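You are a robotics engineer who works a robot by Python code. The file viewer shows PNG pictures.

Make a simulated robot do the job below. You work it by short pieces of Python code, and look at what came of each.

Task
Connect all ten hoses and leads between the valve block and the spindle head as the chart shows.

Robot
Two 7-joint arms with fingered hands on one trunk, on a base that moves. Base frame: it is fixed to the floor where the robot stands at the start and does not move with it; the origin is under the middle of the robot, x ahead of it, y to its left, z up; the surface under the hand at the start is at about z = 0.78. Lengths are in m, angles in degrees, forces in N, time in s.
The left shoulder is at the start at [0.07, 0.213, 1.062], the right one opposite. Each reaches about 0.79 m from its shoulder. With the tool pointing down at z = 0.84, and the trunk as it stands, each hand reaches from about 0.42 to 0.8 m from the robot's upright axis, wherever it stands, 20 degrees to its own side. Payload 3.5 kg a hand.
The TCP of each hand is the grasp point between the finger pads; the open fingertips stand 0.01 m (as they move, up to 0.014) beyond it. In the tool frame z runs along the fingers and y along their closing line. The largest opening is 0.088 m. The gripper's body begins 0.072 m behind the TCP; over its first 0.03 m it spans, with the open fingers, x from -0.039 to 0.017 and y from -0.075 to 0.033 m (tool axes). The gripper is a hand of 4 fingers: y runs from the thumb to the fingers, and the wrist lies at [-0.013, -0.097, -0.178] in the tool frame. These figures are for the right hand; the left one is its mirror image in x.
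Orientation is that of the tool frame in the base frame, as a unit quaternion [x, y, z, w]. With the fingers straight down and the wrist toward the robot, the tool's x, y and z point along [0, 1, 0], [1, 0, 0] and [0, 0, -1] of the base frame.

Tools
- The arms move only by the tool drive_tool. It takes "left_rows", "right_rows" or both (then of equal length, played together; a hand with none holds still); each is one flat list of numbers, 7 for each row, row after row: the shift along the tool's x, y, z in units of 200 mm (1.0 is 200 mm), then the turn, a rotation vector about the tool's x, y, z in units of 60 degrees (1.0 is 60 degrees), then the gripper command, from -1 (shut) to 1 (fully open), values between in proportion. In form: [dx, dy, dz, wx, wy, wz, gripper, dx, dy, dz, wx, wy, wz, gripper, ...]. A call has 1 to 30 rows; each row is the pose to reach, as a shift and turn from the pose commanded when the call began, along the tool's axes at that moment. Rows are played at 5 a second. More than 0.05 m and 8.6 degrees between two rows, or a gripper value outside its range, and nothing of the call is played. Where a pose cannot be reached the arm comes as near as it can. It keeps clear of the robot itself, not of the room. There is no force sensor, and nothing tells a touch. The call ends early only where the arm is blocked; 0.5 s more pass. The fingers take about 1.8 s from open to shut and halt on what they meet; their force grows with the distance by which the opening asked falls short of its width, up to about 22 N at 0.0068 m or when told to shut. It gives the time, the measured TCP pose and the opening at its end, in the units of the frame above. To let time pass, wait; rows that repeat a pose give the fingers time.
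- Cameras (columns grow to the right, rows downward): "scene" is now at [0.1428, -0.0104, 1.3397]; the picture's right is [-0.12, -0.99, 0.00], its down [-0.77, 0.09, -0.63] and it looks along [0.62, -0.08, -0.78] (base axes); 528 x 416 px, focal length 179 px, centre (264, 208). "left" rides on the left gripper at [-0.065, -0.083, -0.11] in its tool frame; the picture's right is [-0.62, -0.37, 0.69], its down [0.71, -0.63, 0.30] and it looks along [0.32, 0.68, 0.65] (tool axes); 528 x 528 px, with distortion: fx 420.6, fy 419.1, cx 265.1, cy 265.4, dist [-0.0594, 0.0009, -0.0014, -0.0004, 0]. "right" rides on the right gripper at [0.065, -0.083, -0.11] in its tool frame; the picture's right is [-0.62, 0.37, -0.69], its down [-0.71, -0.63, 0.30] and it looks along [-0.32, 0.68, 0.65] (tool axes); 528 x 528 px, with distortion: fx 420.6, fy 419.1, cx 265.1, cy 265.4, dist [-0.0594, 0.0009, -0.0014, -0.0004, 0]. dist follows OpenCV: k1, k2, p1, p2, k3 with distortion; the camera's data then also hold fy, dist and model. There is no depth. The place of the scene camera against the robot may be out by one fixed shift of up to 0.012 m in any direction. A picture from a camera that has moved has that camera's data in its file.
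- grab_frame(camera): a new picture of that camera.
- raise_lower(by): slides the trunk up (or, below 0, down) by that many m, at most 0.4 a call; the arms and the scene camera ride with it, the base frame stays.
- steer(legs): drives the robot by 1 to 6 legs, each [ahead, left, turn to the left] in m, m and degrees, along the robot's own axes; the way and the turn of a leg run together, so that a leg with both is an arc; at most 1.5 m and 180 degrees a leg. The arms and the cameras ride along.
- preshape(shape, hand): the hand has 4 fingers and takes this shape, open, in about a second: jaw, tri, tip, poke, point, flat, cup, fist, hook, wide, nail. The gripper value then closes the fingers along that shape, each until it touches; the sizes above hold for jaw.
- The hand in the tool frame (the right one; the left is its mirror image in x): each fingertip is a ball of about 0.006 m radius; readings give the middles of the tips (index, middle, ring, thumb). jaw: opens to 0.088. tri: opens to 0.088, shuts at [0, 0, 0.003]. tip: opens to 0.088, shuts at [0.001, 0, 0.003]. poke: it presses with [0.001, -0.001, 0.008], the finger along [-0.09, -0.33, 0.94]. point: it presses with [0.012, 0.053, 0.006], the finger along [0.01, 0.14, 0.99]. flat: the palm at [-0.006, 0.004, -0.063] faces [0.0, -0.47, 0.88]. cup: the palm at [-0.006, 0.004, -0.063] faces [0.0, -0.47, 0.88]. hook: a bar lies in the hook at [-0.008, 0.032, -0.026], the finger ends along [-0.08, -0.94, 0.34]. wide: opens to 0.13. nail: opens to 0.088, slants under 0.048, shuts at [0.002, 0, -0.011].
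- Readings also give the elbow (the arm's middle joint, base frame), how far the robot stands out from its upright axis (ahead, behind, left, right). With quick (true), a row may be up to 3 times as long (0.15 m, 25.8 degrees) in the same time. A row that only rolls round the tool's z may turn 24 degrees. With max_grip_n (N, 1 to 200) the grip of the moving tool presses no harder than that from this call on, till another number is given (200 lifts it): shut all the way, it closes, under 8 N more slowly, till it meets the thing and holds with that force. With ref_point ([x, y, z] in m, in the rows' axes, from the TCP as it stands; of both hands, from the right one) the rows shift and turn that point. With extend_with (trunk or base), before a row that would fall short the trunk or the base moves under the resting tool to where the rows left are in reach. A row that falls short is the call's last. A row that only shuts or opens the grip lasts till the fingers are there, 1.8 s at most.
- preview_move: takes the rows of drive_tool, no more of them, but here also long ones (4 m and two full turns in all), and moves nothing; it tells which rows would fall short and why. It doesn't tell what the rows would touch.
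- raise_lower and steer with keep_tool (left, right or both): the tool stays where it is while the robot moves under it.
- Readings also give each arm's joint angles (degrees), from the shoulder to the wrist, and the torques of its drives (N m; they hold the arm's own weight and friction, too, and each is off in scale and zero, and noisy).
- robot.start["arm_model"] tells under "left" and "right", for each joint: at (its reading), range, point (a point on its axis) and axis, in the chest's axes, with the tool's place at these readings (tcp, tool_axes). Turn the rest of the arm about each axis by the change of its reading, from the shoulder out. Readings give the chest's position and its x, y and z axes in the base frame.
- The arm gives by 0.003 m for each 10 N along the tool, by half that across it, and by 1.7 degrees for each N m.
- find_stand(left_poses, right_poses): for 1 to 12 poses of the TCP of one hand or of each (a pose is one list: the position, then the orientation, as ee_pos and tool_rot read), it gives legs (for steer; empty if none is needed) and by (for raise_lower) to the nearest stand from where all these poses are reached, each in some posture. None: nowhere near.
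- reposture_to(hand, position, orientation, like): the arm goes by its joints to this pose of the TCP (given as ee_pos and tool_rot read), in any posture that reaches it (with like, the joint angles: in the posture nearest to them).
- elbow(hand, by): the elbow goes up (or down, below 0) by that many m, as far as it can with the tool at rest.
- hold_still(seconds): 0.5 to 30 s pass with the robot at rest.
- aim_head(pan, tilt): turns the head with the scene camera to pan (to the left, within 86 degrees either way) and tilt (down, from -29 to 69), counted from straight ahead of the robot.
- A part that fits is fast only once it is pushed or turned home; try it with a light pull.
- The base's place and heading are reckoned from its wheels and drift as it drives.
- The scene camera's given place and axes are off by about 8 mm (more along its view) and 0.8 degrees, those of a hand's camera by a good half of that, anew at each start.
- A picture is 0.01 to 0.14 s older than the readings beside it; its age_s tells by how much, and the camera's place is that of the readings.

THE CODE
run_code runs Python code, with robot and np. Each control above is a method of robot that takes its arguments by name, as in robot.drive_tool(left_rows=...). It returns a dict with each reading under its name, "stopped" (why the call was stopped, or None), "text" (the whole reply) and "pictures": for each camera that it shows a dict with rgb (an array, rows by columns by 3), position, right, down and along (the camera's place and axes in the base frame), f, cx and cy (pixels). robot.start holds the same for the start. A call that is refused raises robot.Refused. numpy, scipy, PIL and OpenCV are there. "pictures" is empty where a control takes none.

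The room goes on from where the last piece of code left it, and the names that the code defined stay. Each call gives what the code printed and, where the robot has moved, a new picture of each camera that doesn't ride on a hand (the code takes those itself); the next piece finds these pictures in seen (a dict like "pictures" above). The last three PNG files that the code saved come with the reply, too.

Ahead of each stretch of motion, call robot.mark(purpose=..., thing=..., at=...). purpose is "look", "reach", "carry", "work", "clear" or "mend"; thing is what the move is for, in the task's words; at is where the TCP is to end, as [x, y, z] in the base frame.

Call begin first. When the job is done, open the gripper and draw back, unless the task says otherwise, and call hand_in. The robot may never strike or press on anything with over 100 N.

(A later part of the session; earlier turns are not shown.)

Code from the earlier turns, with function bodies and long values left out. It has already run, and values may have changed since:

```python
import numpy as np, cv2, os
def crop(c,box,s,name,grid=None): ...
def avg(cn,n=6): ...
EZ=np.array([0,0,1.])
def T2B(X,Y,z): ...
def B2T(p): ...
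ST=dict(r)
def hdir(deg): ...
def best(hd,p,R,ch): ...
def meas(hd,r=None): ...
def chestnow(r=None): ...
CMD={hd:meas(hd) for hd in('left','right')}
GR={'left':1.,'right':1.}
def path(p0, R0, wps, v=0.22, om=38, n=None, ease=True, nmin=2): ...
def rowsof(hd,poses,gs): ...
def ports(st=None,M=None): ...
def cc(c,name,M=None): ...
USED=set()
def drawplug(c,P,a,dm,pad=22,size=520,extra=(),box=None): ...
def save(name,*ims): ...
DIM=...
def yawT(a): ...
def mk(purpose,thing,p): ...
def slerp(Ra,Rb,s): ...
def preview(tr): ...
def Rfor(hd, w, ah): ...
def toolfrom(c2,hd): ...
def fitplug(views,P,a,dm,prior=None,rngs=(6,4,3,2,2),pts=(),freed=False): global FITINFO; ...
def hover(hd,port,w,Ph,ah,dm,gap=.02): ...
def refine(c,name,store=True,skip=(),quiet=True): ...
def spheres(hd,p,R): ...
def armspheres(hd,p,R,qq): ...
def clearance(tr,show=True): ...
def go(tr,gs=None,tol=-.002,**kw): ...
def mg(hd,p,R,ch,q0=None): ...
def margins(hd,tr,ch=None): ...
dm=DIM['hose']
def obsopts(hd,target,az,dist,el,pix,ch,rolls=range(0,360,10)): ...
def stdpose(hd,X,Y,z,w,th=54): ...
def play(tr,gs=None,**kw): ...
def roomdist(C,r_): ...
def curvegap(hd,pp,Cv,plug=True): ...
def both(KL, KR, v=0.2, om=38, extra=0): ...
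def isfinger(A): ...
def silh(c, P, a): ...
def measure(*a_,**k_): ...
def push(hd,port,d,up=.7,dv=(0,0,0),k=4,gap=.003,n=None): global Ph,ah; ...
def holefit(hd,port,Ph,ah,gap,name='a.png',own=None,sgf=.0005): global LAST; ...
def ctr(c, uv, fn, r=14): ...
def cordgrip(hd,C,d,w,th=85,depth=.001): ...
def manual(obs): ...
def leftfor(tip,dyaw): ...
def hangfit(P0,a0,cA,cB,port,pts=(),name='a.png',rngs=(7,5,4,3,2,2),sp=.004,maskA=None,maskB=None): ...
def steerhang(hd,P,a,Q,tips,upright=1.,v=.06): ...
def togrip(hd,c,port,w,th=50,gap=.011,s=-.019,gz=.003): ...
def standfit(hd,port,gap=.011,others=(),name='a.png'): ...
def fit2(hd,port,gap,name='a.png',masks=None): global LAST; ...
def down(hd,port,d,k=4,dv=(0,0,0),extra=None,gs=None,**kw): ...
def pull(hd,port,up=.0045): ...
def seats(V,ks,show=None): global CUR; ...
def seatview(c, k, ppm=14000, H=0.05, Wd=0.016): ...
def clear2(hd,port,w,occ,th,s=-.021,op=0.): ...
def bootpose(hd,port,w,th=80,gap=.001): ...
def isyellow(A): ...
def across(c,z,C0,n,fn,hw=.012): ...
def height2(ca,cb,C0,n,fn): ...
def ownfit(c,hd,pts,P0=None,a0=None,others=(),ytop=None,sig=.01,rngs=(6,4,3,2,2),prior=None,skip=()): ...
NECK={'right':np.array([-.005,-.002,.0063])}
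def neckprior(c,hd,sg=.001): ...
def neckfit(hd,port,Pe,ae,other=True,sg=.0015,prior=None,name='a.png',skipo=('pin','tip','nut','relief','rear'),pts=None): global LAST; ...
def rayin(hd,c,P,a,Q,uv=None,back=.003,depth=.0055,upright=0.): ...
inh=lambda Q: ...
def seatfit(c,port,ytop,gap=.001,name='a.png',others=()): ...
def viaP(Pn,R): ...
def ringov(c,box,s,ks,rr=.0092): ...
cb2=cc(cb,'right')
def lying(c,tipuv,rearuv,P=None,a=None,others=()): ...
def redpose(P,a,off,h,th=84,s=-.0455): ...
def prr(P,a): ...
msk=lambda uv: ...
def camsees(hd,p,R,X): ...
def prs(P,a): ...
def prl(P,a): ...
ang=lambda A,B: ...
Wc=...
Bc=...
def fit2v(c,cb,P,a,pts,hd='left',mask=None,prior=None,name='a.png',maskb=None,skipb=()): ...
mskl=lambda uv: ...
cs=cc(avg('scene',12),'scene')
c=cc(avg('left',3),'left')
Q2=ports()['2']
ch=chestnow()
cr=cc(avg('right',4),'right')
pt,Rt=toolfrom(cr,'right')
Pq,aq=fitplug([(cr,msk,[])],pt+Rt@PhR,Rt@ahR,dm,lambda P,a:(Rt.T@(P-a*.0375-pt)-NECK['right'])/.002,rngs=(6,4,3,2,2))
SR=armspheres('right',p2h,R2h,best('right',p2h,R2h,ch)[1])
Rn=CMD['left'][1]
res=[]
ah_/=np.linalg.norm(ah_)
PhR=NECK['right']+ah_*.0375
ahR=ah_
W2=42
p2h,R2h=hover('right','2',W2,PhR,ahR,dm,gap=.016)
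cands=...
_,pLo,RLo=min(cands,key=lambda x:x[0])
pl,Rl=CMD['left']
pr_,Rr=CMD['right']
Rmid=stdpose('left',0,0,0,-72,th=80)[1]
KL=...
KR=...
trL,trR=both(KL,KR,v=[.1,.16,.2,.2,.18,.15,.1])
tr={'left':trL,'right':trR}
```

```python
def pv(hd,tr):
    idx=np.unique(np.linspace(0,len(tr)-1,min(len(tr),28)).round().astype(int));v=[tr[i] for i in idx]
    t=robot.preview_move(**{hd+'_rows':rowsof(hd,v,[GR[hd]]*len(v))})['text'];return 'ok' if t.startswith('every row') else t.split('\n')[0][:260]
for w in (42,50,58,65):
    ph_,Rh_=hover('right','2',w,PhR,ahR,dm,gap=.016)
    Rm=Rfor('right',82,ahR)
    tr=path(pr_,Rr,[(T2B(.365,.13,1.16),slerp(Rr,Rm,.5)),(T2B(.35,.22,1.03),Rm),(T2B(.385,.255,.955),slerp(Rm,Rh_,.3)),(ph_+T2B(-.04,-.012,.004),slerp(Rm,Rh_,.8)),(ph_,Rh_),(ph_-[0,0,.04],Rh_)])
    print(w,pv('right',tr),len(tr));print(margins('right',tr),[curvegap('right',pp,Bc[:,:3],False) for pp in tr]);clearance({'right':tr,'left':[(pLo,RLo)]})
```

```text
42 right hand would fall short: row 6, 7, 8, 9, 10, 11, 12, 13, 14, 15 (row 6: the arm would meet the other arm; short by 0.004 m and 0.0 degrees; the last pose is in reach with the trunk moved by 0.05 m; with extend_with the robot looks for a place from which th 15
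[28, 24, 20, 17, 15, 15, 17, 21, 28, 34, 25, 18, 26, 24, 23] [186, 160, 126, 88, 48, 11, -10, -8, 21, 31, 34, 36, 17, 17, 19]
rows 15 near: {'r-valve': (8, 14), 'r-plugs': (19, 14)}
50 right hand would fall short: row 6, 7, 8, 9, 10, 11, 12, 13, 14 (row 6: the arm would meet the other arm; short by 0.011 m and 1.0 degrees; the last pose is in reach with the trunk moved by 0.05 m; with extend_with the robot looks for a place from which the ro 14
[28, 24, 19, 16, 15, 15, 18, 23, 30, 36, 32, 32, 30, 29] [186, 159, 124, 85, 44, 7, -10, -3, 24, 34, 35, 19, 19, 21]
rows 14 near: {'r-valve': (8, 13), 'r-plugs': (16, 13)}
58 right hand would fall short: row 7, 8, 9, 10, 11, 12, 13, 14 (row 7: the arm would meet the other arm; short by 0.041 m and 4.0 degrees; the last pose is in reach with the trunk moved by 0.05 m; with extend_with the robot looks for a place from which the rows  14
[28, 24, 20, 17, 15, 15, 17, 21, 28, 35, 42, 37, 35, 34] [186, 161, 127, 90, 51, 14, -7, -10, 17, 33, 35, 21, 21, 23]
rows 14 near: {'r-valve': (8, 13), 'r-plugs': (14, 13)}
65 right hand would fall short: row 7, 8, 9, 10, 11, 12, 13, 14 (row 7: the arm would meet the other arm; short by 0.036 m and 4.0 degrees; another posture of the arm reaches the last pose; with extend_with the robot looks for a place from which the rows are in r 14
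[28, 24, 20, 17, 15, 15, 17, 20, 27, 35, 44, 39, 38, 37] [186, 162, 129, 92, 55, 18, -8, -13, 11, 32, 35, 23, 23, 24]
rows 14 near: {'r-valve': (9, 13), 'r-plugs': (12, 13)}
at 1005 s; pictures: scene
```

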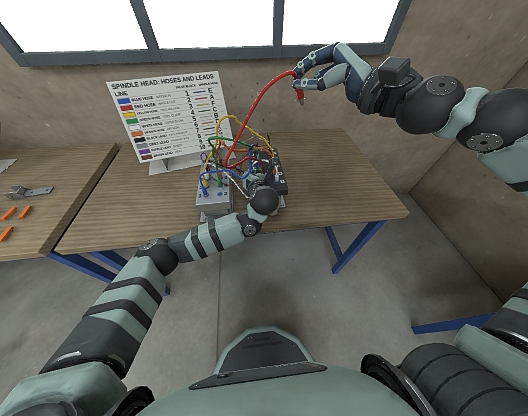

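```python
def pv2(tr):
    kw={};N=max(len(v) for v in tr.values());idx=np.unique(np.linspace(0,N-1,min(N,30)).round().astype(int))
    for hd,v in tr.items():
        v=[v[min(i,len(v)-1)] for i in idx];kw[hd+'_rows']=rowsof(hd,v,[GR[hd]]*len(v))
    t=robot.preview_move(**kw)['text'];return 'ok' if t.startswith('every row') else t.split('\n')[0][:330]
for w,wm,Xm in ((50,85,.33),(58,85,.33),(58,95,.32),(65,95,.32)):
    ph_,Rh_=hover('right','2',w,PhR,ahR,dm,gap=.016);Rm=Rfor('right',wm,ahR)
    KR=[(pr_+T2B(-.004,.004,0),Rr),(T2B(.37,.095,1.225),slerp(Rr,Rm,.2)),(T2B(.35,.13,1.19),slerp(Rr,Rm,.5)),(T2B(Xm+.005,.18,1.115),slerp(Rr,Rm,.85)),(T2B(Xm,.225,1.02),Rm),(T2B(.375,.255,.953),slerp(Rm,Rh_,.35)),(ph_+T2B(-.04,-.012,.004),slerp(Rm,Rh_,.85)),(ph_,Rh_),(ph_-[0,0,.04],Rh_)]
    trL,trR=both(KL+[KL[-1]]*2,KR,v=[.1,.16,.2,.2,.18,.15,.1,.1,.1])
    tr={'left':trL,'right':trR};print(w,wm,pv2(tr));print(margins('right',trR),[curvegap('right',pp,Bc[:,:3],False) for pp in trR][8:]);clearance(tr)
```

```text
50 85 ok
[29, 29, 29, 28, 28, 27, 25, 23, 21, 18, 17, 15, 13, 13, 13, 15, 17, 22, 27, 31, 35, 32, 31, 34, 32, 31, 30, 29] [160, 143, 122, 95, 68, 41, 15, 2, 5, 11, 24, 31, 36, 34, 36, 25, 19, 19, 19, 21]
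rows 28 near: {'l-spindle': (26, 0), 'l-plugs': (9, 0), 'r-valve': (8, 27), 'r-plugs': (16, 27)}
58 85 ok
[29, 29, 29, 28, 28, 27, 25, 23, 21, 18, 17, 15, 13, 13, 13, 15, 17, 22, 28, 32, 36, 40, 41, 38, 36, 35, 34, 34] [160, 143, 122, 95, 68, 41, 15, 2, 5, 10, 24, 31, 35, 33, 36, 28, 21, 21, 21, 23]
rows 28 near: {'l-spindle': (26, 0), 'l-plugs': (9, 0), 'r-valve': (8, 27), 'r-plugs': (14, 27)}
58 95 ok
[29, 29, 29, 28, 28, 28, 27, 26, 24, 22, 20, 17, 16, 16, 17, 19, 20, 25, 30, 33, 37, 40, 42, 39, 36, 35, 34, 34] [158, 141, 119, 93, 68, 41, 13, 4, 6, 9, 23, 30, 34, 33, 36, 28, 21, 21, 21, 23]
rows 28 near: {'l-spindle': (26, 0), 'l-plugs': (9, 0), 'r-valve': (8, 27), 'r-plugs': (14, 27)}
65 95 ok
[29, 29, 29, 28, 28, 28, 27, 26, 24, 22, 20, 17, 16, 16, 17, 19, 21, 26, 31, 34, 38, 41, 44, 41, 39, 38, 37, 37] [158, 141, 119, 93, 68, 41, 13, 4, 5, 9, 23, 30, 33, 32, 36, 30, 23, 23, 23, 24]
rows 28 near: {'l-spindle': (26, 0), 'l-plugs': (9, 0), 'r-valve': (9, 27), 'r-plugs': (12, 27)}
at 1005 s; pictures: scene
```

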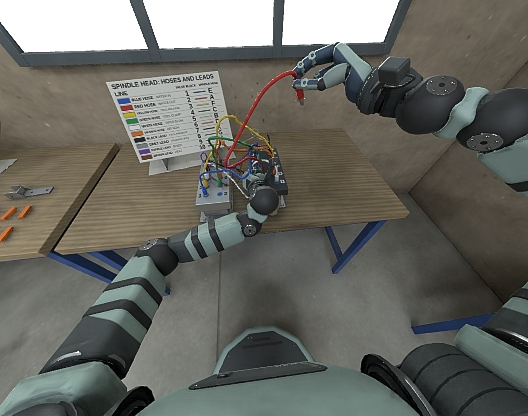

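```python
W2=54;p2h,R2h=hover('right','2',W2,PhR,ahR,dm,gap=.016);Rm=Rfor('right',85,ahR);Xm=.325
KR=[(pr_+T2B(-.004,.004,0),Rr),(T2B(.37,.095,1.225),slerp(Rr,Rm,.2)),(T2B(.35,.13,1.19),slerp(Rr,Rm,.5)),(T2B(Xm+.005,.18,1.115),slerp(Rr,Rm,.85)),(T2B(Xm,.225,1.02),Rm),(T2B(.375,.255,.953),slerp(Rm,R2h,.45)),(p2h+T2B(-.04,-.012,.004),R2h)]
trL,trR=both(KL,KR,v=[.09,.15,.18,.18,.16,.14,.1])
tr={'left':trL,'right':trR};print(pv2(tr))
mk('carry','red hose to port 2',KR[-1][0])
r=go(tr)
print(r['right_opening'])
cs=cc(avg('scene',4),'scene');ob=avg('left',3);own=avg('right',3)
save('a.png',crop(cs,(130,110,330,260),4.5,None,grid=20));save('b.png',ob['rgb'],own['rgb'])
```

```text
ok
rows 25 near: {'l-spindle': (25, 0), 'l-plugs': (8, 0)}
0.0046
at 1011 s; pictures: scene, a.png, b.png
```

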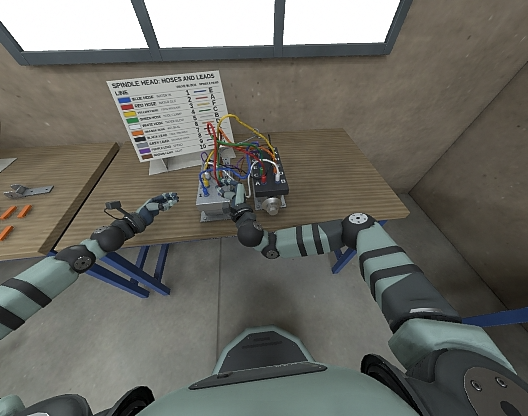

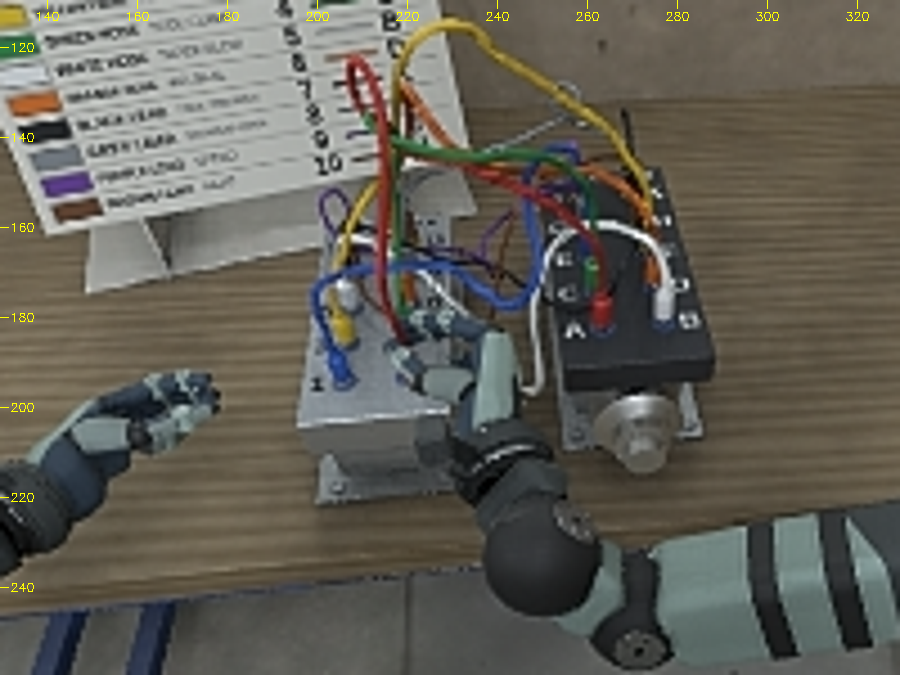

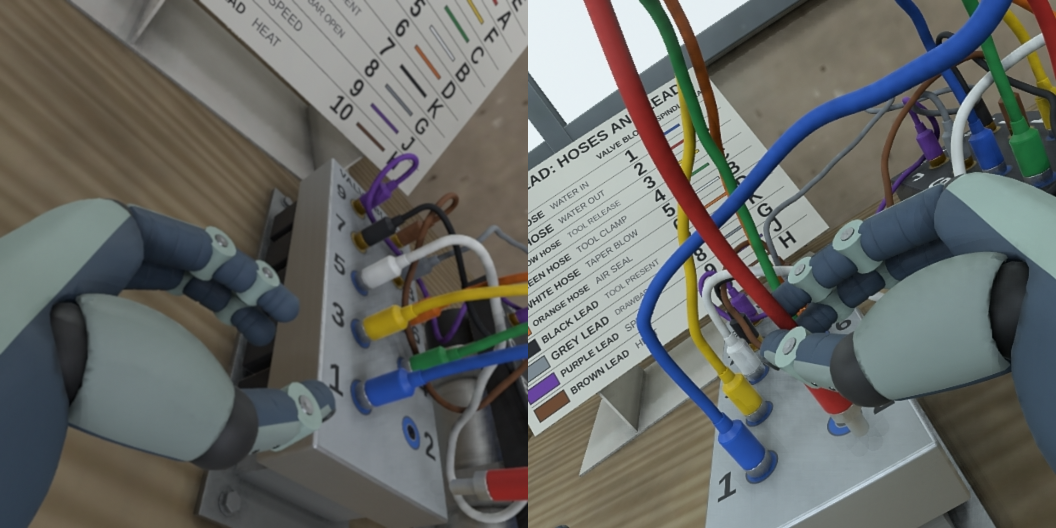

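```python
Q=ports()['2'];ob=avg('left',8)
c=refine(own,'right',False);cb=refine(ob,'left',False)
pt,Rt=toolfrom(c,'right');Pe=pt+Rt@PhR;ae=Rt@ahR
save('c.png',*[seatview(cb,k,ppm=9000) for k in ('1','3','5','4','7')],*[seatview(c,k,ppm=9000) for k in ('1','3','5')])
P,a=fit2v(c,cb,Pe,ae,None,hd='right',mask=msk,skipb=['relief','rear'])
```

```text
right no rings l:2 0.3mm/0.0px in hand [-40.1  -4.9   4.3] theta 83.9 ay -0.078 neck [-3.  -2.   0.3] [21, 15]
gap 37.4 tip-Q [-39.5 -12.9  21.9] tilt [1.7 0.3] give [-0.3 -1.2 -0.5]
at 1011 s; pictures: a.png
```

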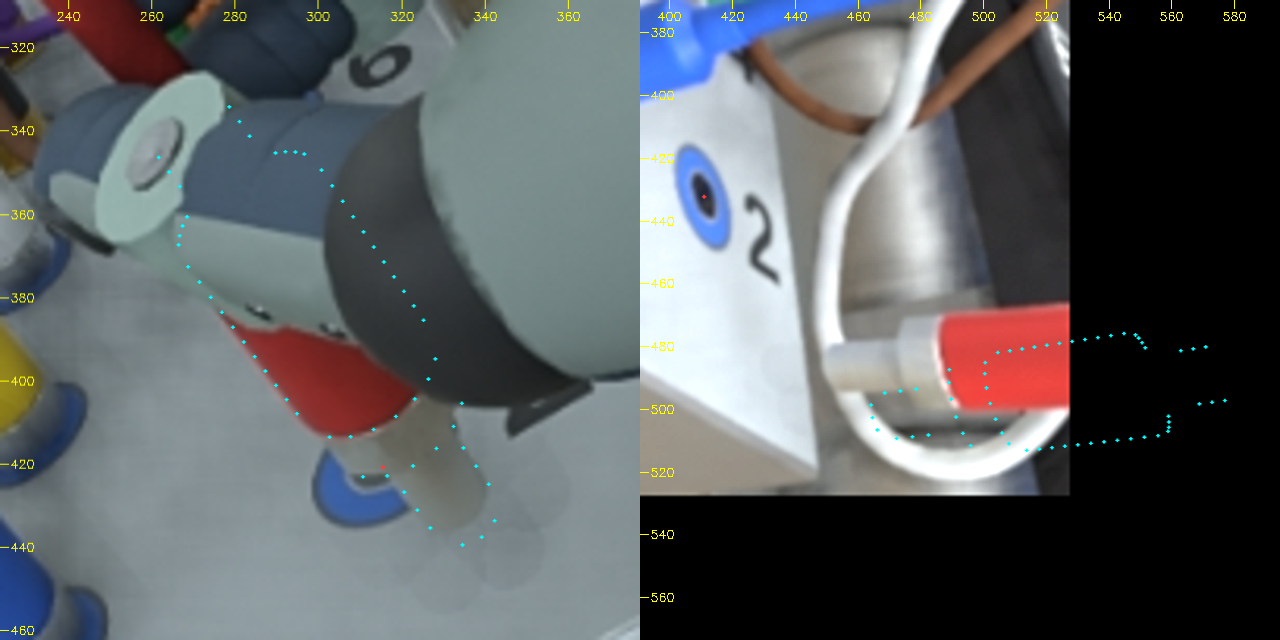

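```python
P,a=fit2v(c,cb,Pe,ae,[(cb,.0135,(455,487)),(cb,-.006,(491.5,485.5)),(c,.0135,(332,430)),(c,-.006,(309,399))],hd='right',mask=msk,skipb=['relief','rear'])
save('c.png',*[seatview(cb,k,ppm=9000) for k in ('1','3','5','4','7')],*[seatview(c,k,ppm=9000) for k in ('1','3','5')])
```

```text
in hand [-45.2  -0.6  10.1] theta 82.3 ay -0.018 neck [-8.1  0.1  5. ] [23, 29]
gap 32.3 tip-Q [-31.5 -11.6  16.8] tilt [ 5.5 -0.4] give [-0.3 -1.2 -0.5]
at 1011 s; pictures: a.png
```

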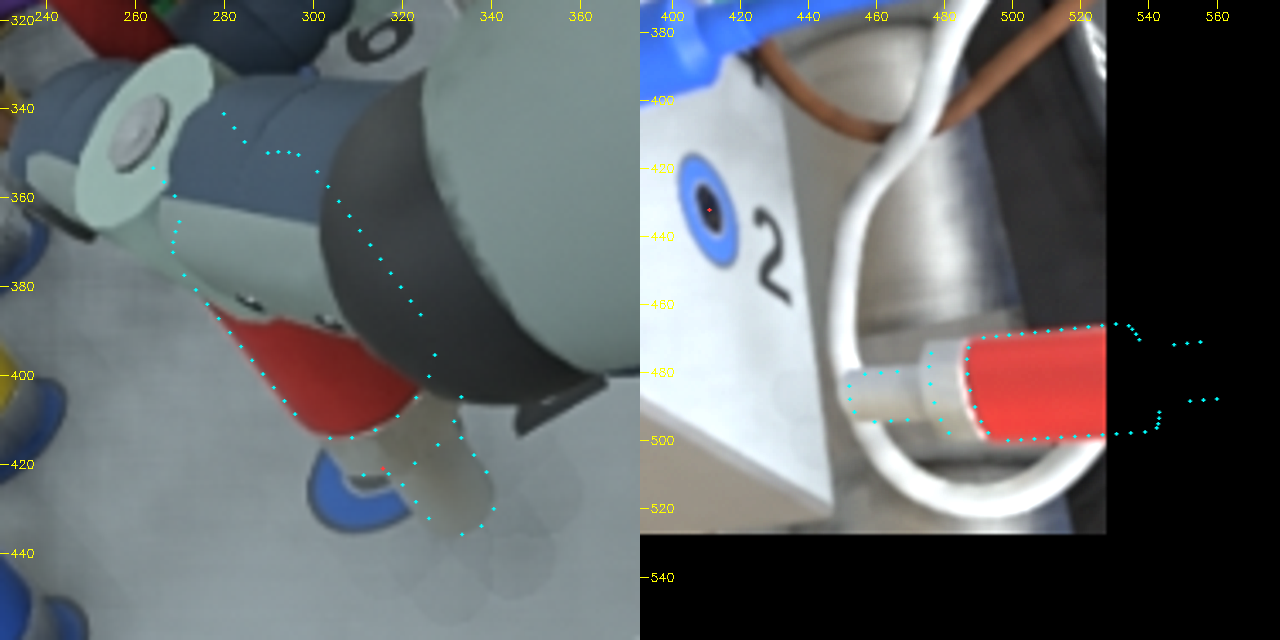

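```python
tr,Pe,ae=steerhang('right',P,a,Q,[(-.01,-.003,.014),(-.0005,0,.007)],upright=.9,v=.06)
mk('carry','red hose to port 2',tr[-1][0])
r=go({'right':tr})
t0=np.array(ST['right_joint torques'])
own=avg('right',3);ob=avg('left',3);c=refine(own,'right',False);cb=refine(ob,'left',False)
P,a=fit2v(c,cb,Pe,ae,None,hd='right',mask=msk,skipb=[])
save('c.png',*[seatview(cb,k,ppm=9000) for k in ('1','3','5','4','7')],*[seatview(c,k,ppm=9000) for k in ('1','3','5')])
```

```text
rows 6 near: {'r-plugs': (30, 5)}
r:2 1.5mm/0.0px l:2 0.3mm/0.0px in hand [-45.   -3.1   9.7] theta 82.0 ay -0.084 neck [-8.   0.1  4.5] [26, 53]
gap 22.0 tip-Q [-4.5  2.3  6.6] tilt [-2.   2.5] give [-1.6 -0.8 -1.1]
at 1013 s; pictures: scene, a.png
```

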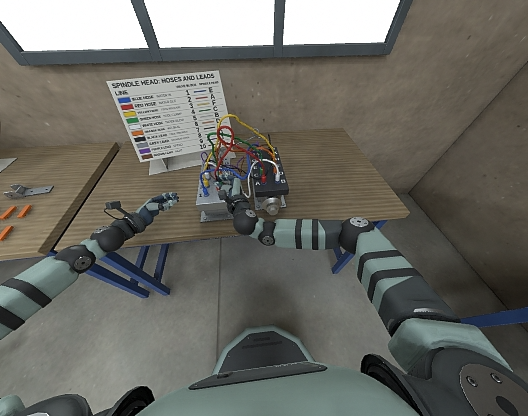

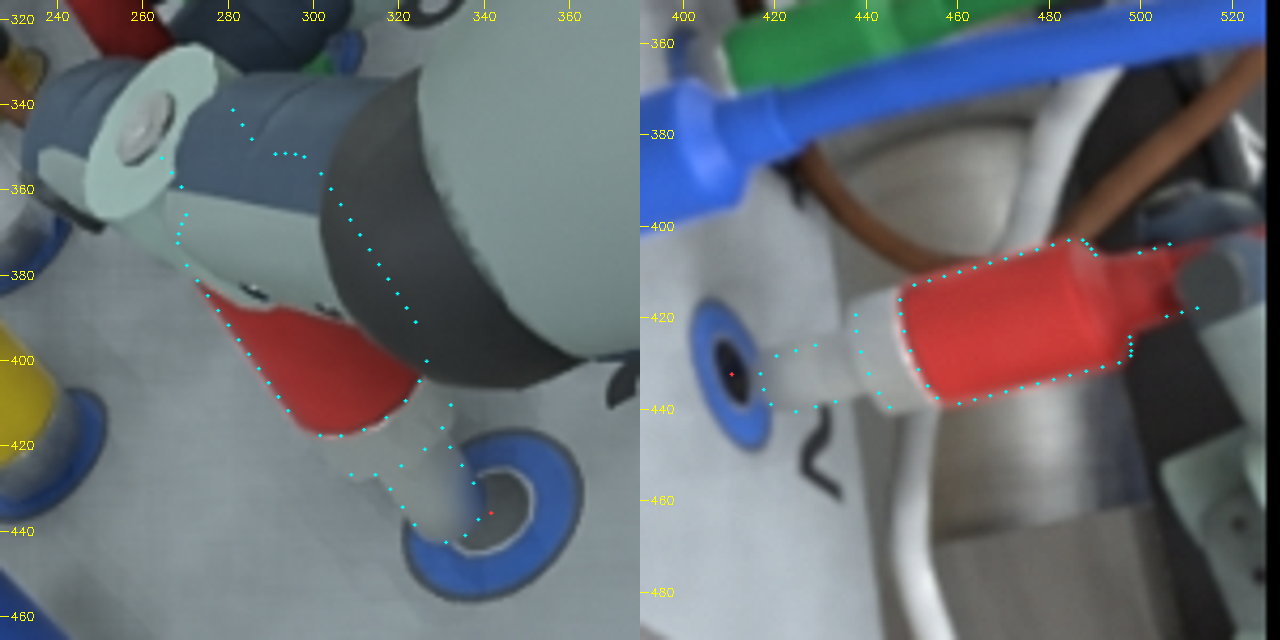

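```python
tr,Pe,ae=steerhang('right',P,a,Q,[(.0006,-.0002,.0035)],upright=.7,v=.04)
mk('carry','red hose to port 2',tr[-1][0])
r=play({'right':tr})
own=avg('right',3);ob=avg('left',3);c=refine(own,'right',False);cb=refine(ob,'left',False)
P,a=fit2v(c,cb,Pe,ae,None,hd='right',mask=msk,skipb=[])
```

```text
r:2 0.7mm/0.0px l:2 0.3mm/0.0px in hand [-45.1  -3.3  10. ] theta 81.7 ay -0.097 neck [-8.2  0.3  4.6] [27, 52]
gap 19.5 tip-Q [0.4 0.8 4.1] tilt [-1.   1.5] give [-1.7 -0.4 -0.5]
at 1014 s; pictures: scene, a.png
```

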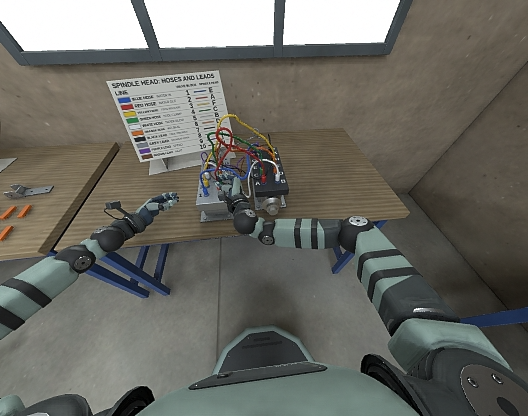

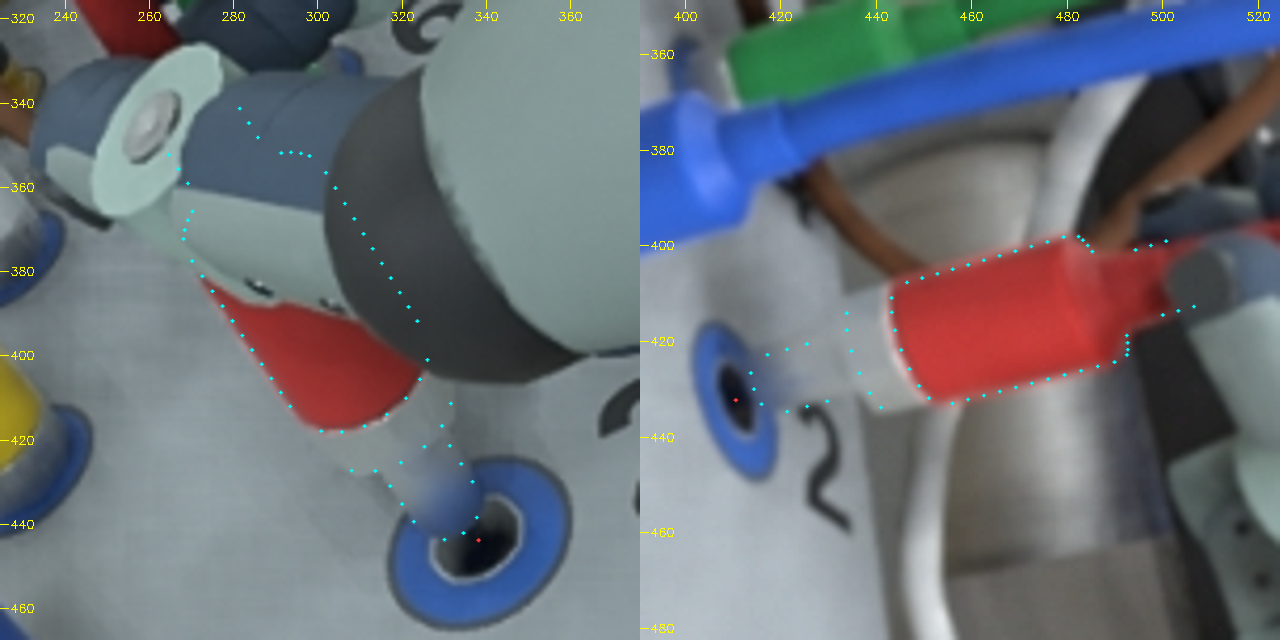

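```python
down('right','2',.0105,k=4,dv=(-.0006,-.001,0))
own=avg('right',2);ob=avg('left',3);c=refine(own,'right',False);cb=refine(ob,'left',False)
P,a=fit2v(c,cb,Q+[0,0,.011],a,None,hd='right',mask=msk,skipb=['tip'],prior=inh(Q))
```

```text
F [1.1 0.8 3.5] 0.004
r:2 0.3mm/0.0px l:2 0.4mm/0.0px in hand [-43.8  -4.1   8.8] theta 82.3 ay -0.125 neck [-6.9  0.5  3.8] [23, 52]
gap 11.5 tip-Q [-1.1  0.8 -4. ] tilt [-2.7  2.2] give [-0.7  0.4  0.5]
at 1015 s; pictures: scene, a.png
```

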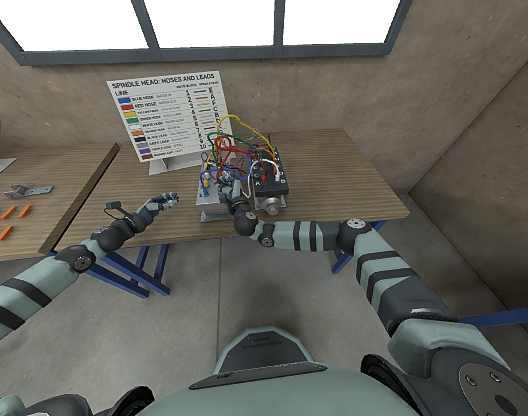

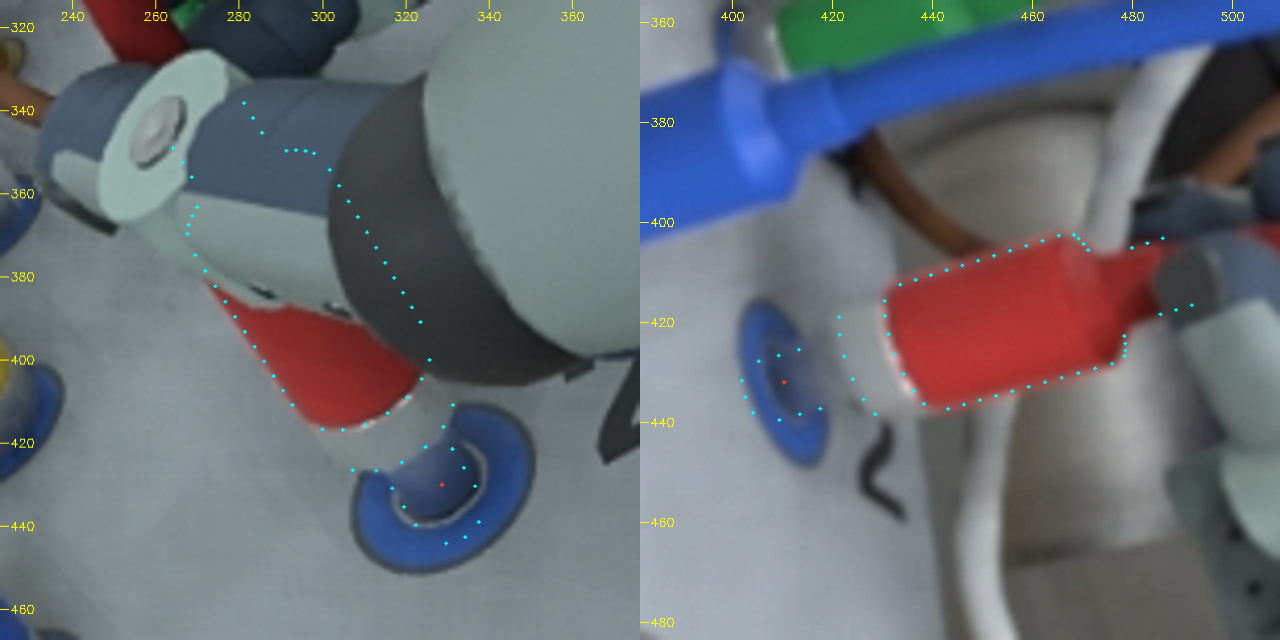

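```python
down('right','2',.0115,k=4,dv=(-.0012,.001,0),max_grip_n=18)
own=avg('right',2);ob=avg('left',3);c=refine(own,'right',False);cb=refine(ob,'left',False)
P,a=fit2v(c,cb,Q+[0,0,.0065],-EZ,None,hd='right',mask=msk,skipb=['tip','pin'],prior=inh(Q))
```

```text
F [ 0.1 -0.5 10.2] 0.0024
r:2 0.2mm/0.0px l:2 0.3mm/0.0px in hand [-41.2  -3.9   8.5] theta 83.1 ay -0.106 neck [-4.1  0.   4. ] [20, 47]
gap 5.8 tip-Q [-1.   0.4 -9.7] tilt [-1.9  1.1] give [-0.  -0.8  3.7]
at 1017 s; pictures: scene, a.png
```

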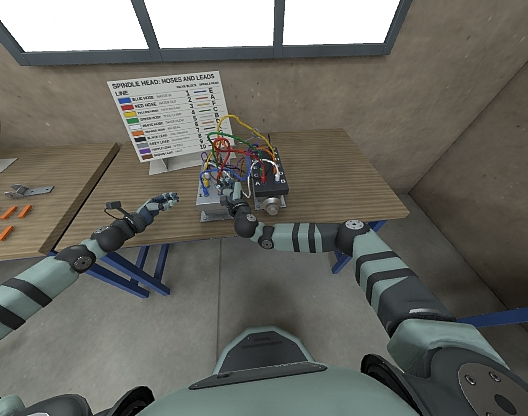

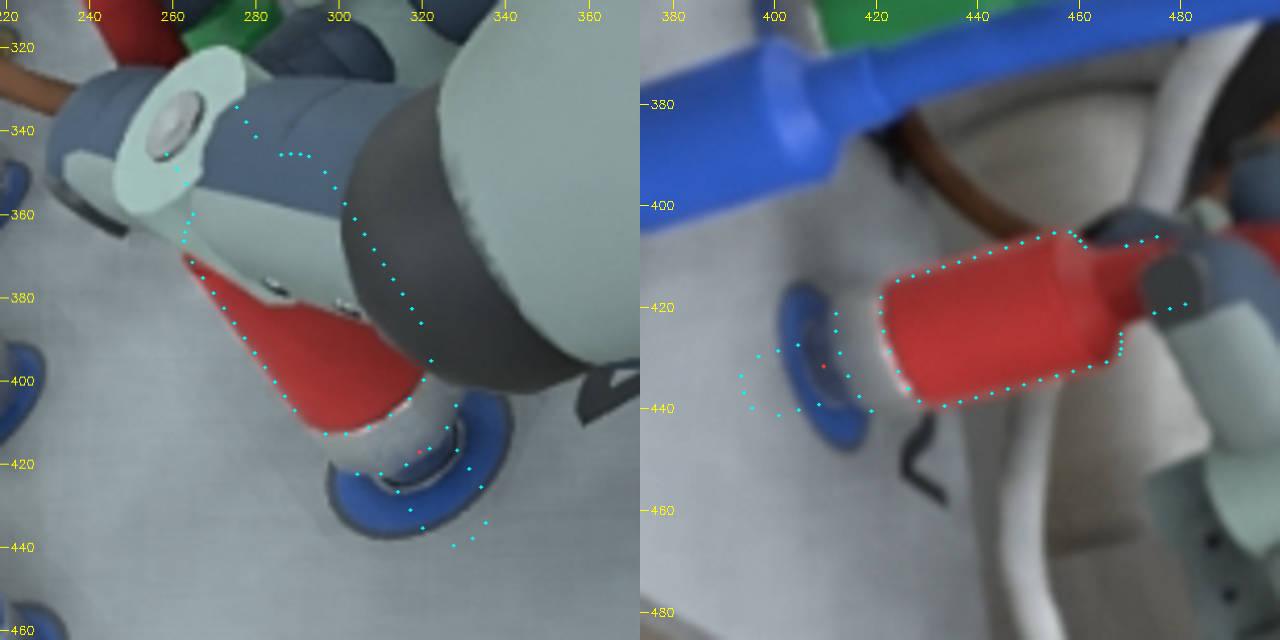

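```python
down('right','2',.0115,k=4)
own=avg('right',2);ob=avg('left',6);c=cc(own,'right');cb=cc(ob,'left')
P,a=fit2v(c,cb,Q+[0,0,.001],-EZ,None,hd='right',mask=msk,skipb=['tip','pin'],prior=inh(Q))
save('b.png',*[seatview(cb,k,ppm=9000) for k in ('2','1','3','5','4','7')])
```

```text
F [ 1.8 -0.8 18.8] 0.0024
in hand [-40.6  -4.    7.6] theta 83.2 ay -0.071 neck [-3.5 -1.3  3.1] [17, 46]
gap 0.8 tip-Q [ -0.4  -0.4 -14.7] tilt [0.1 0.3] give [ 0.3 -1.1  9.6]
at 1018 s; pictures: scene, a.png, b.png
```

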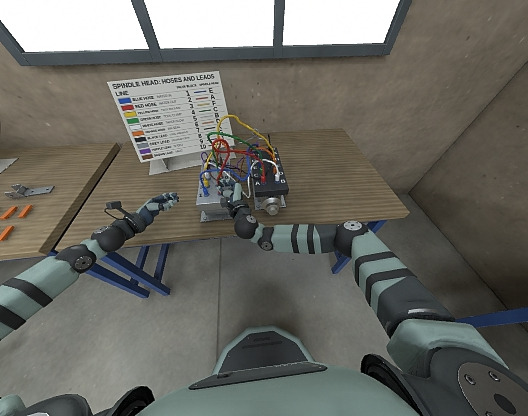

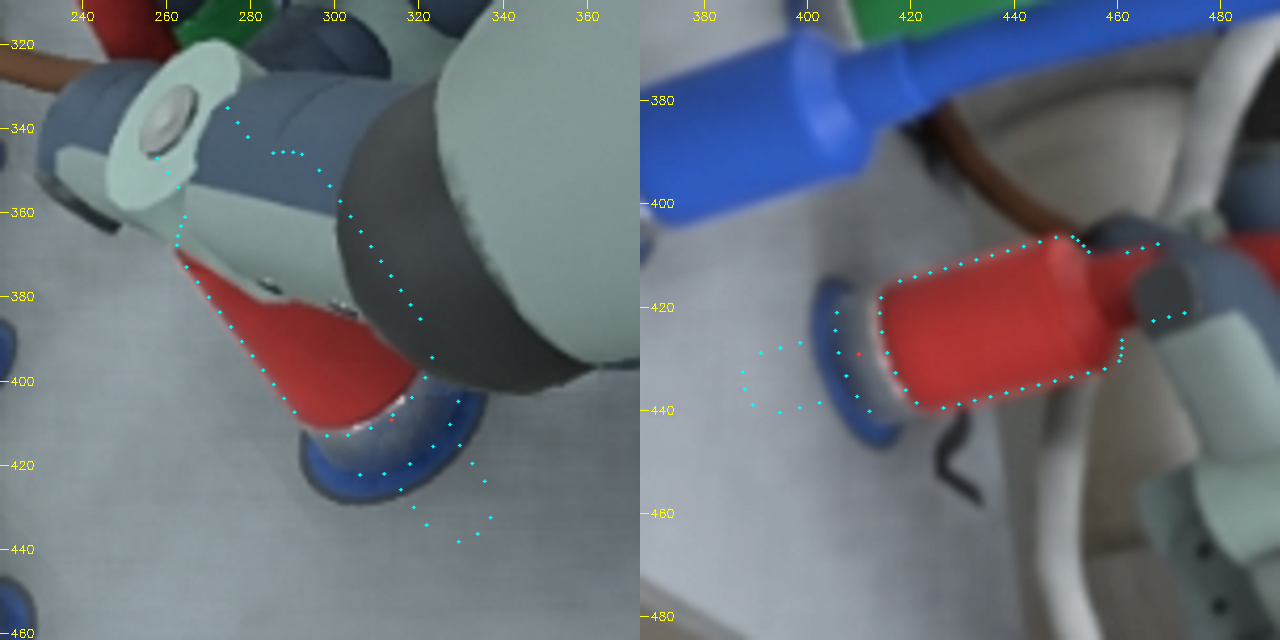

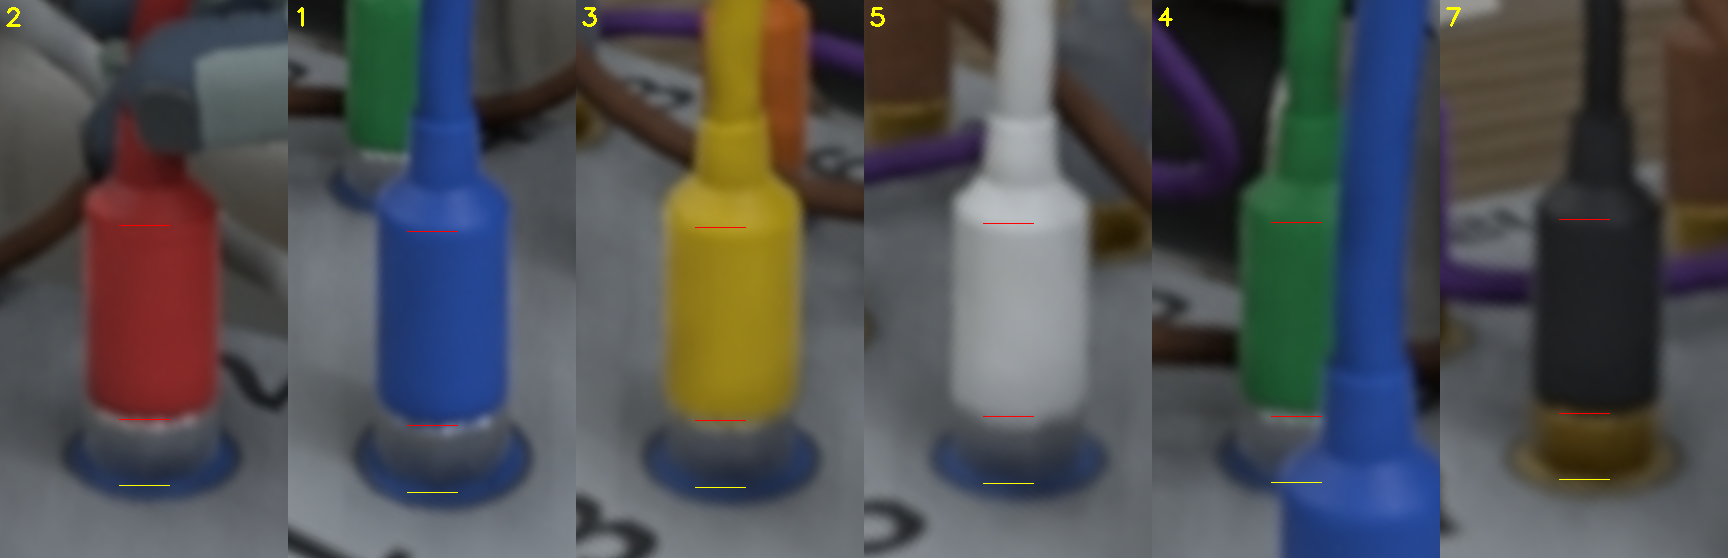

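```python
pull('right','2',up=.003)
print((meas('right')[0]-CMD['right'][0])*1e3)
cb=cc(avg('left',6),'left');c=cc(avg('right',3),'right');cs=cc(avg('scene',6),'scene')
save('b.png',*[seatview(cb,k,ppm=9000) for k in ('2','1','3')],*[seatview(c,k,ppm=9000) for k in ('3','5','6')])
save('a.png',c['rgb'],cb['rgb'],crop(cs,(185,105,295,215),4.8,None,grid=20))
```

```text
pull F [ 1.9  0.6 -4. ] 0.0019
[-0.7507  0.3514 -2.4   ]
at 1019 s; pictures: scene, b.png, a.png
```

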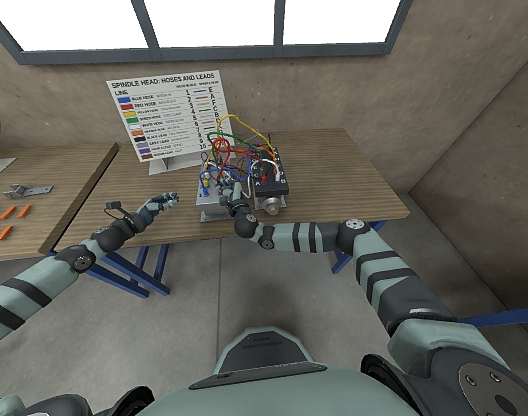

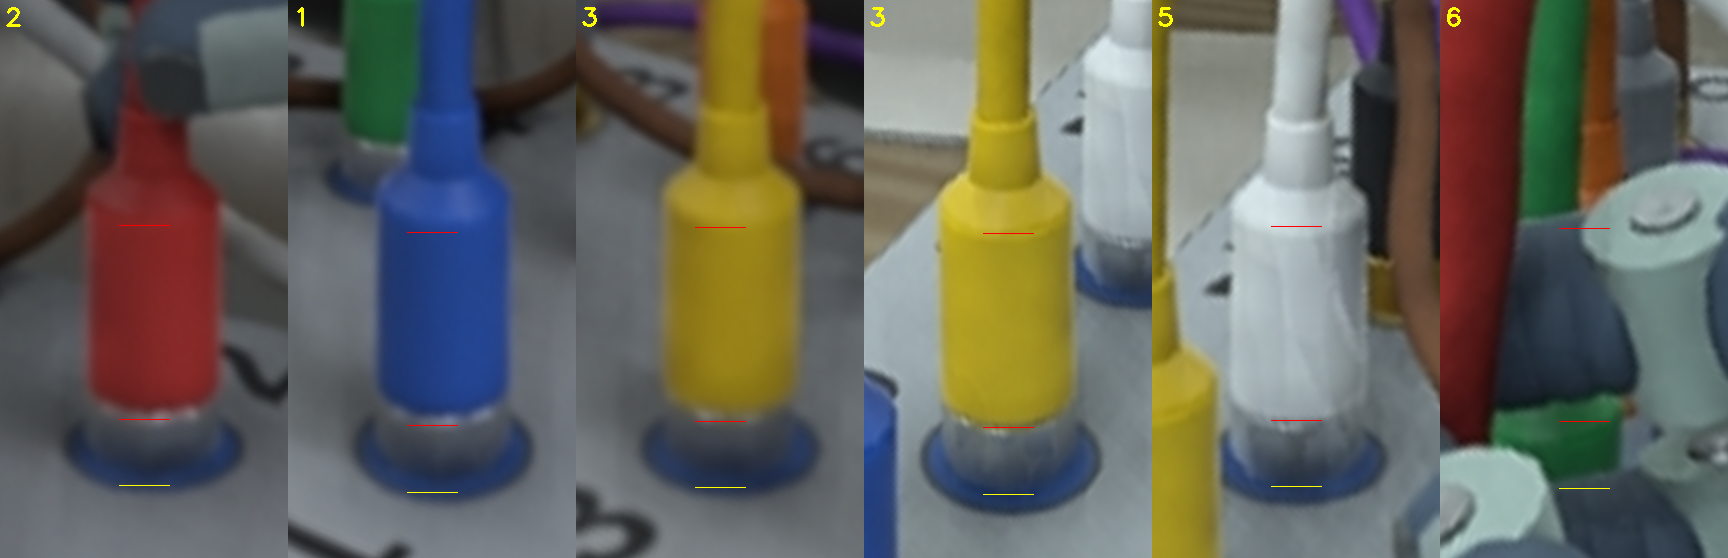

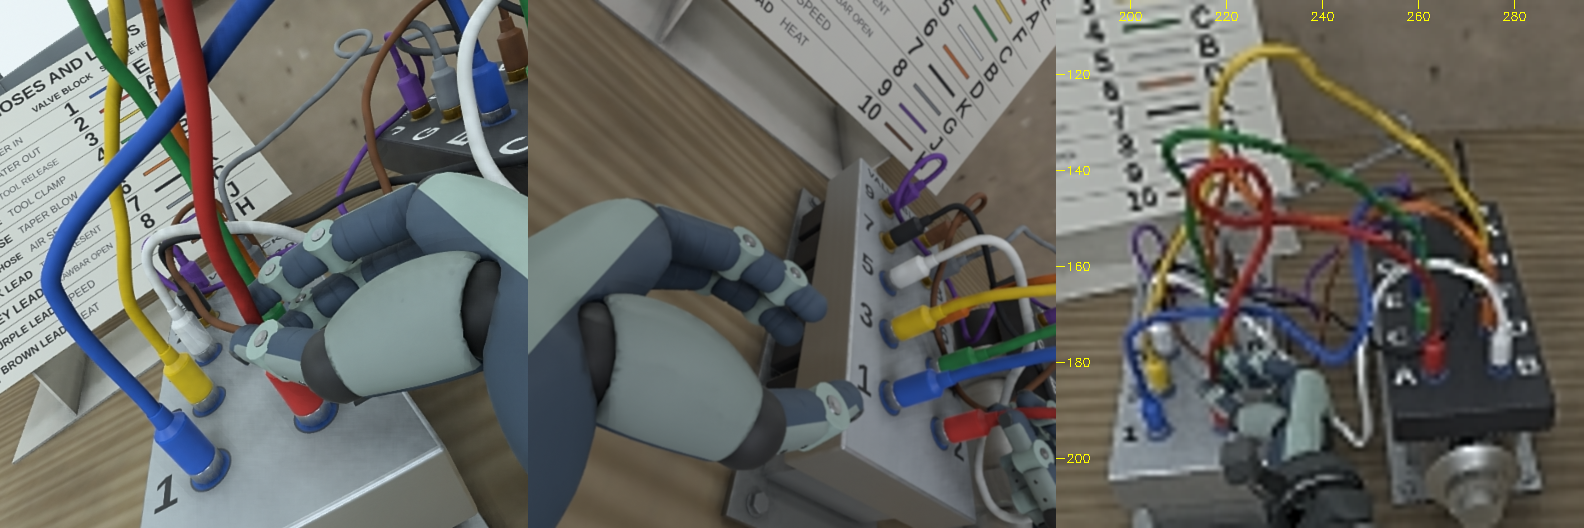

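```python
USED.add('2') if isinstance(USED,set) else USED.append('2')
cb=cc(avg('left',10),'left');c=cc(avg('right',10),'right')
br=lambda A,g=1.4:np.clip(A.astype(float)*g,0,255).astype(np.uint8)
save('a.png',*[br(seatview(c,k,ppm=9000)) for k in ('J','G','E','H','7','9')])
save('b.png',*[br(seatview(cb,k,ppm=9000)) for k in ('7','9','8','10','6','4')])
save('c.png',*[br(seatview(cb2,k,ppm=9000)) for k in ('B','D','F','H','K','J')])
print(DIM)
```

```text
{'lead': array([0.01  , 0.0023, 0.006 , 0.021 , 0.0072, 0.003 , 0.0066, 0.0036]), 'hose': array([0.0155, 0.0035, 0.006 , 0.0215, 0.0072, 0.003 , 0.007 , 0.0037])}
at 1019 s; pictures: a.png, b.png, c.png
```

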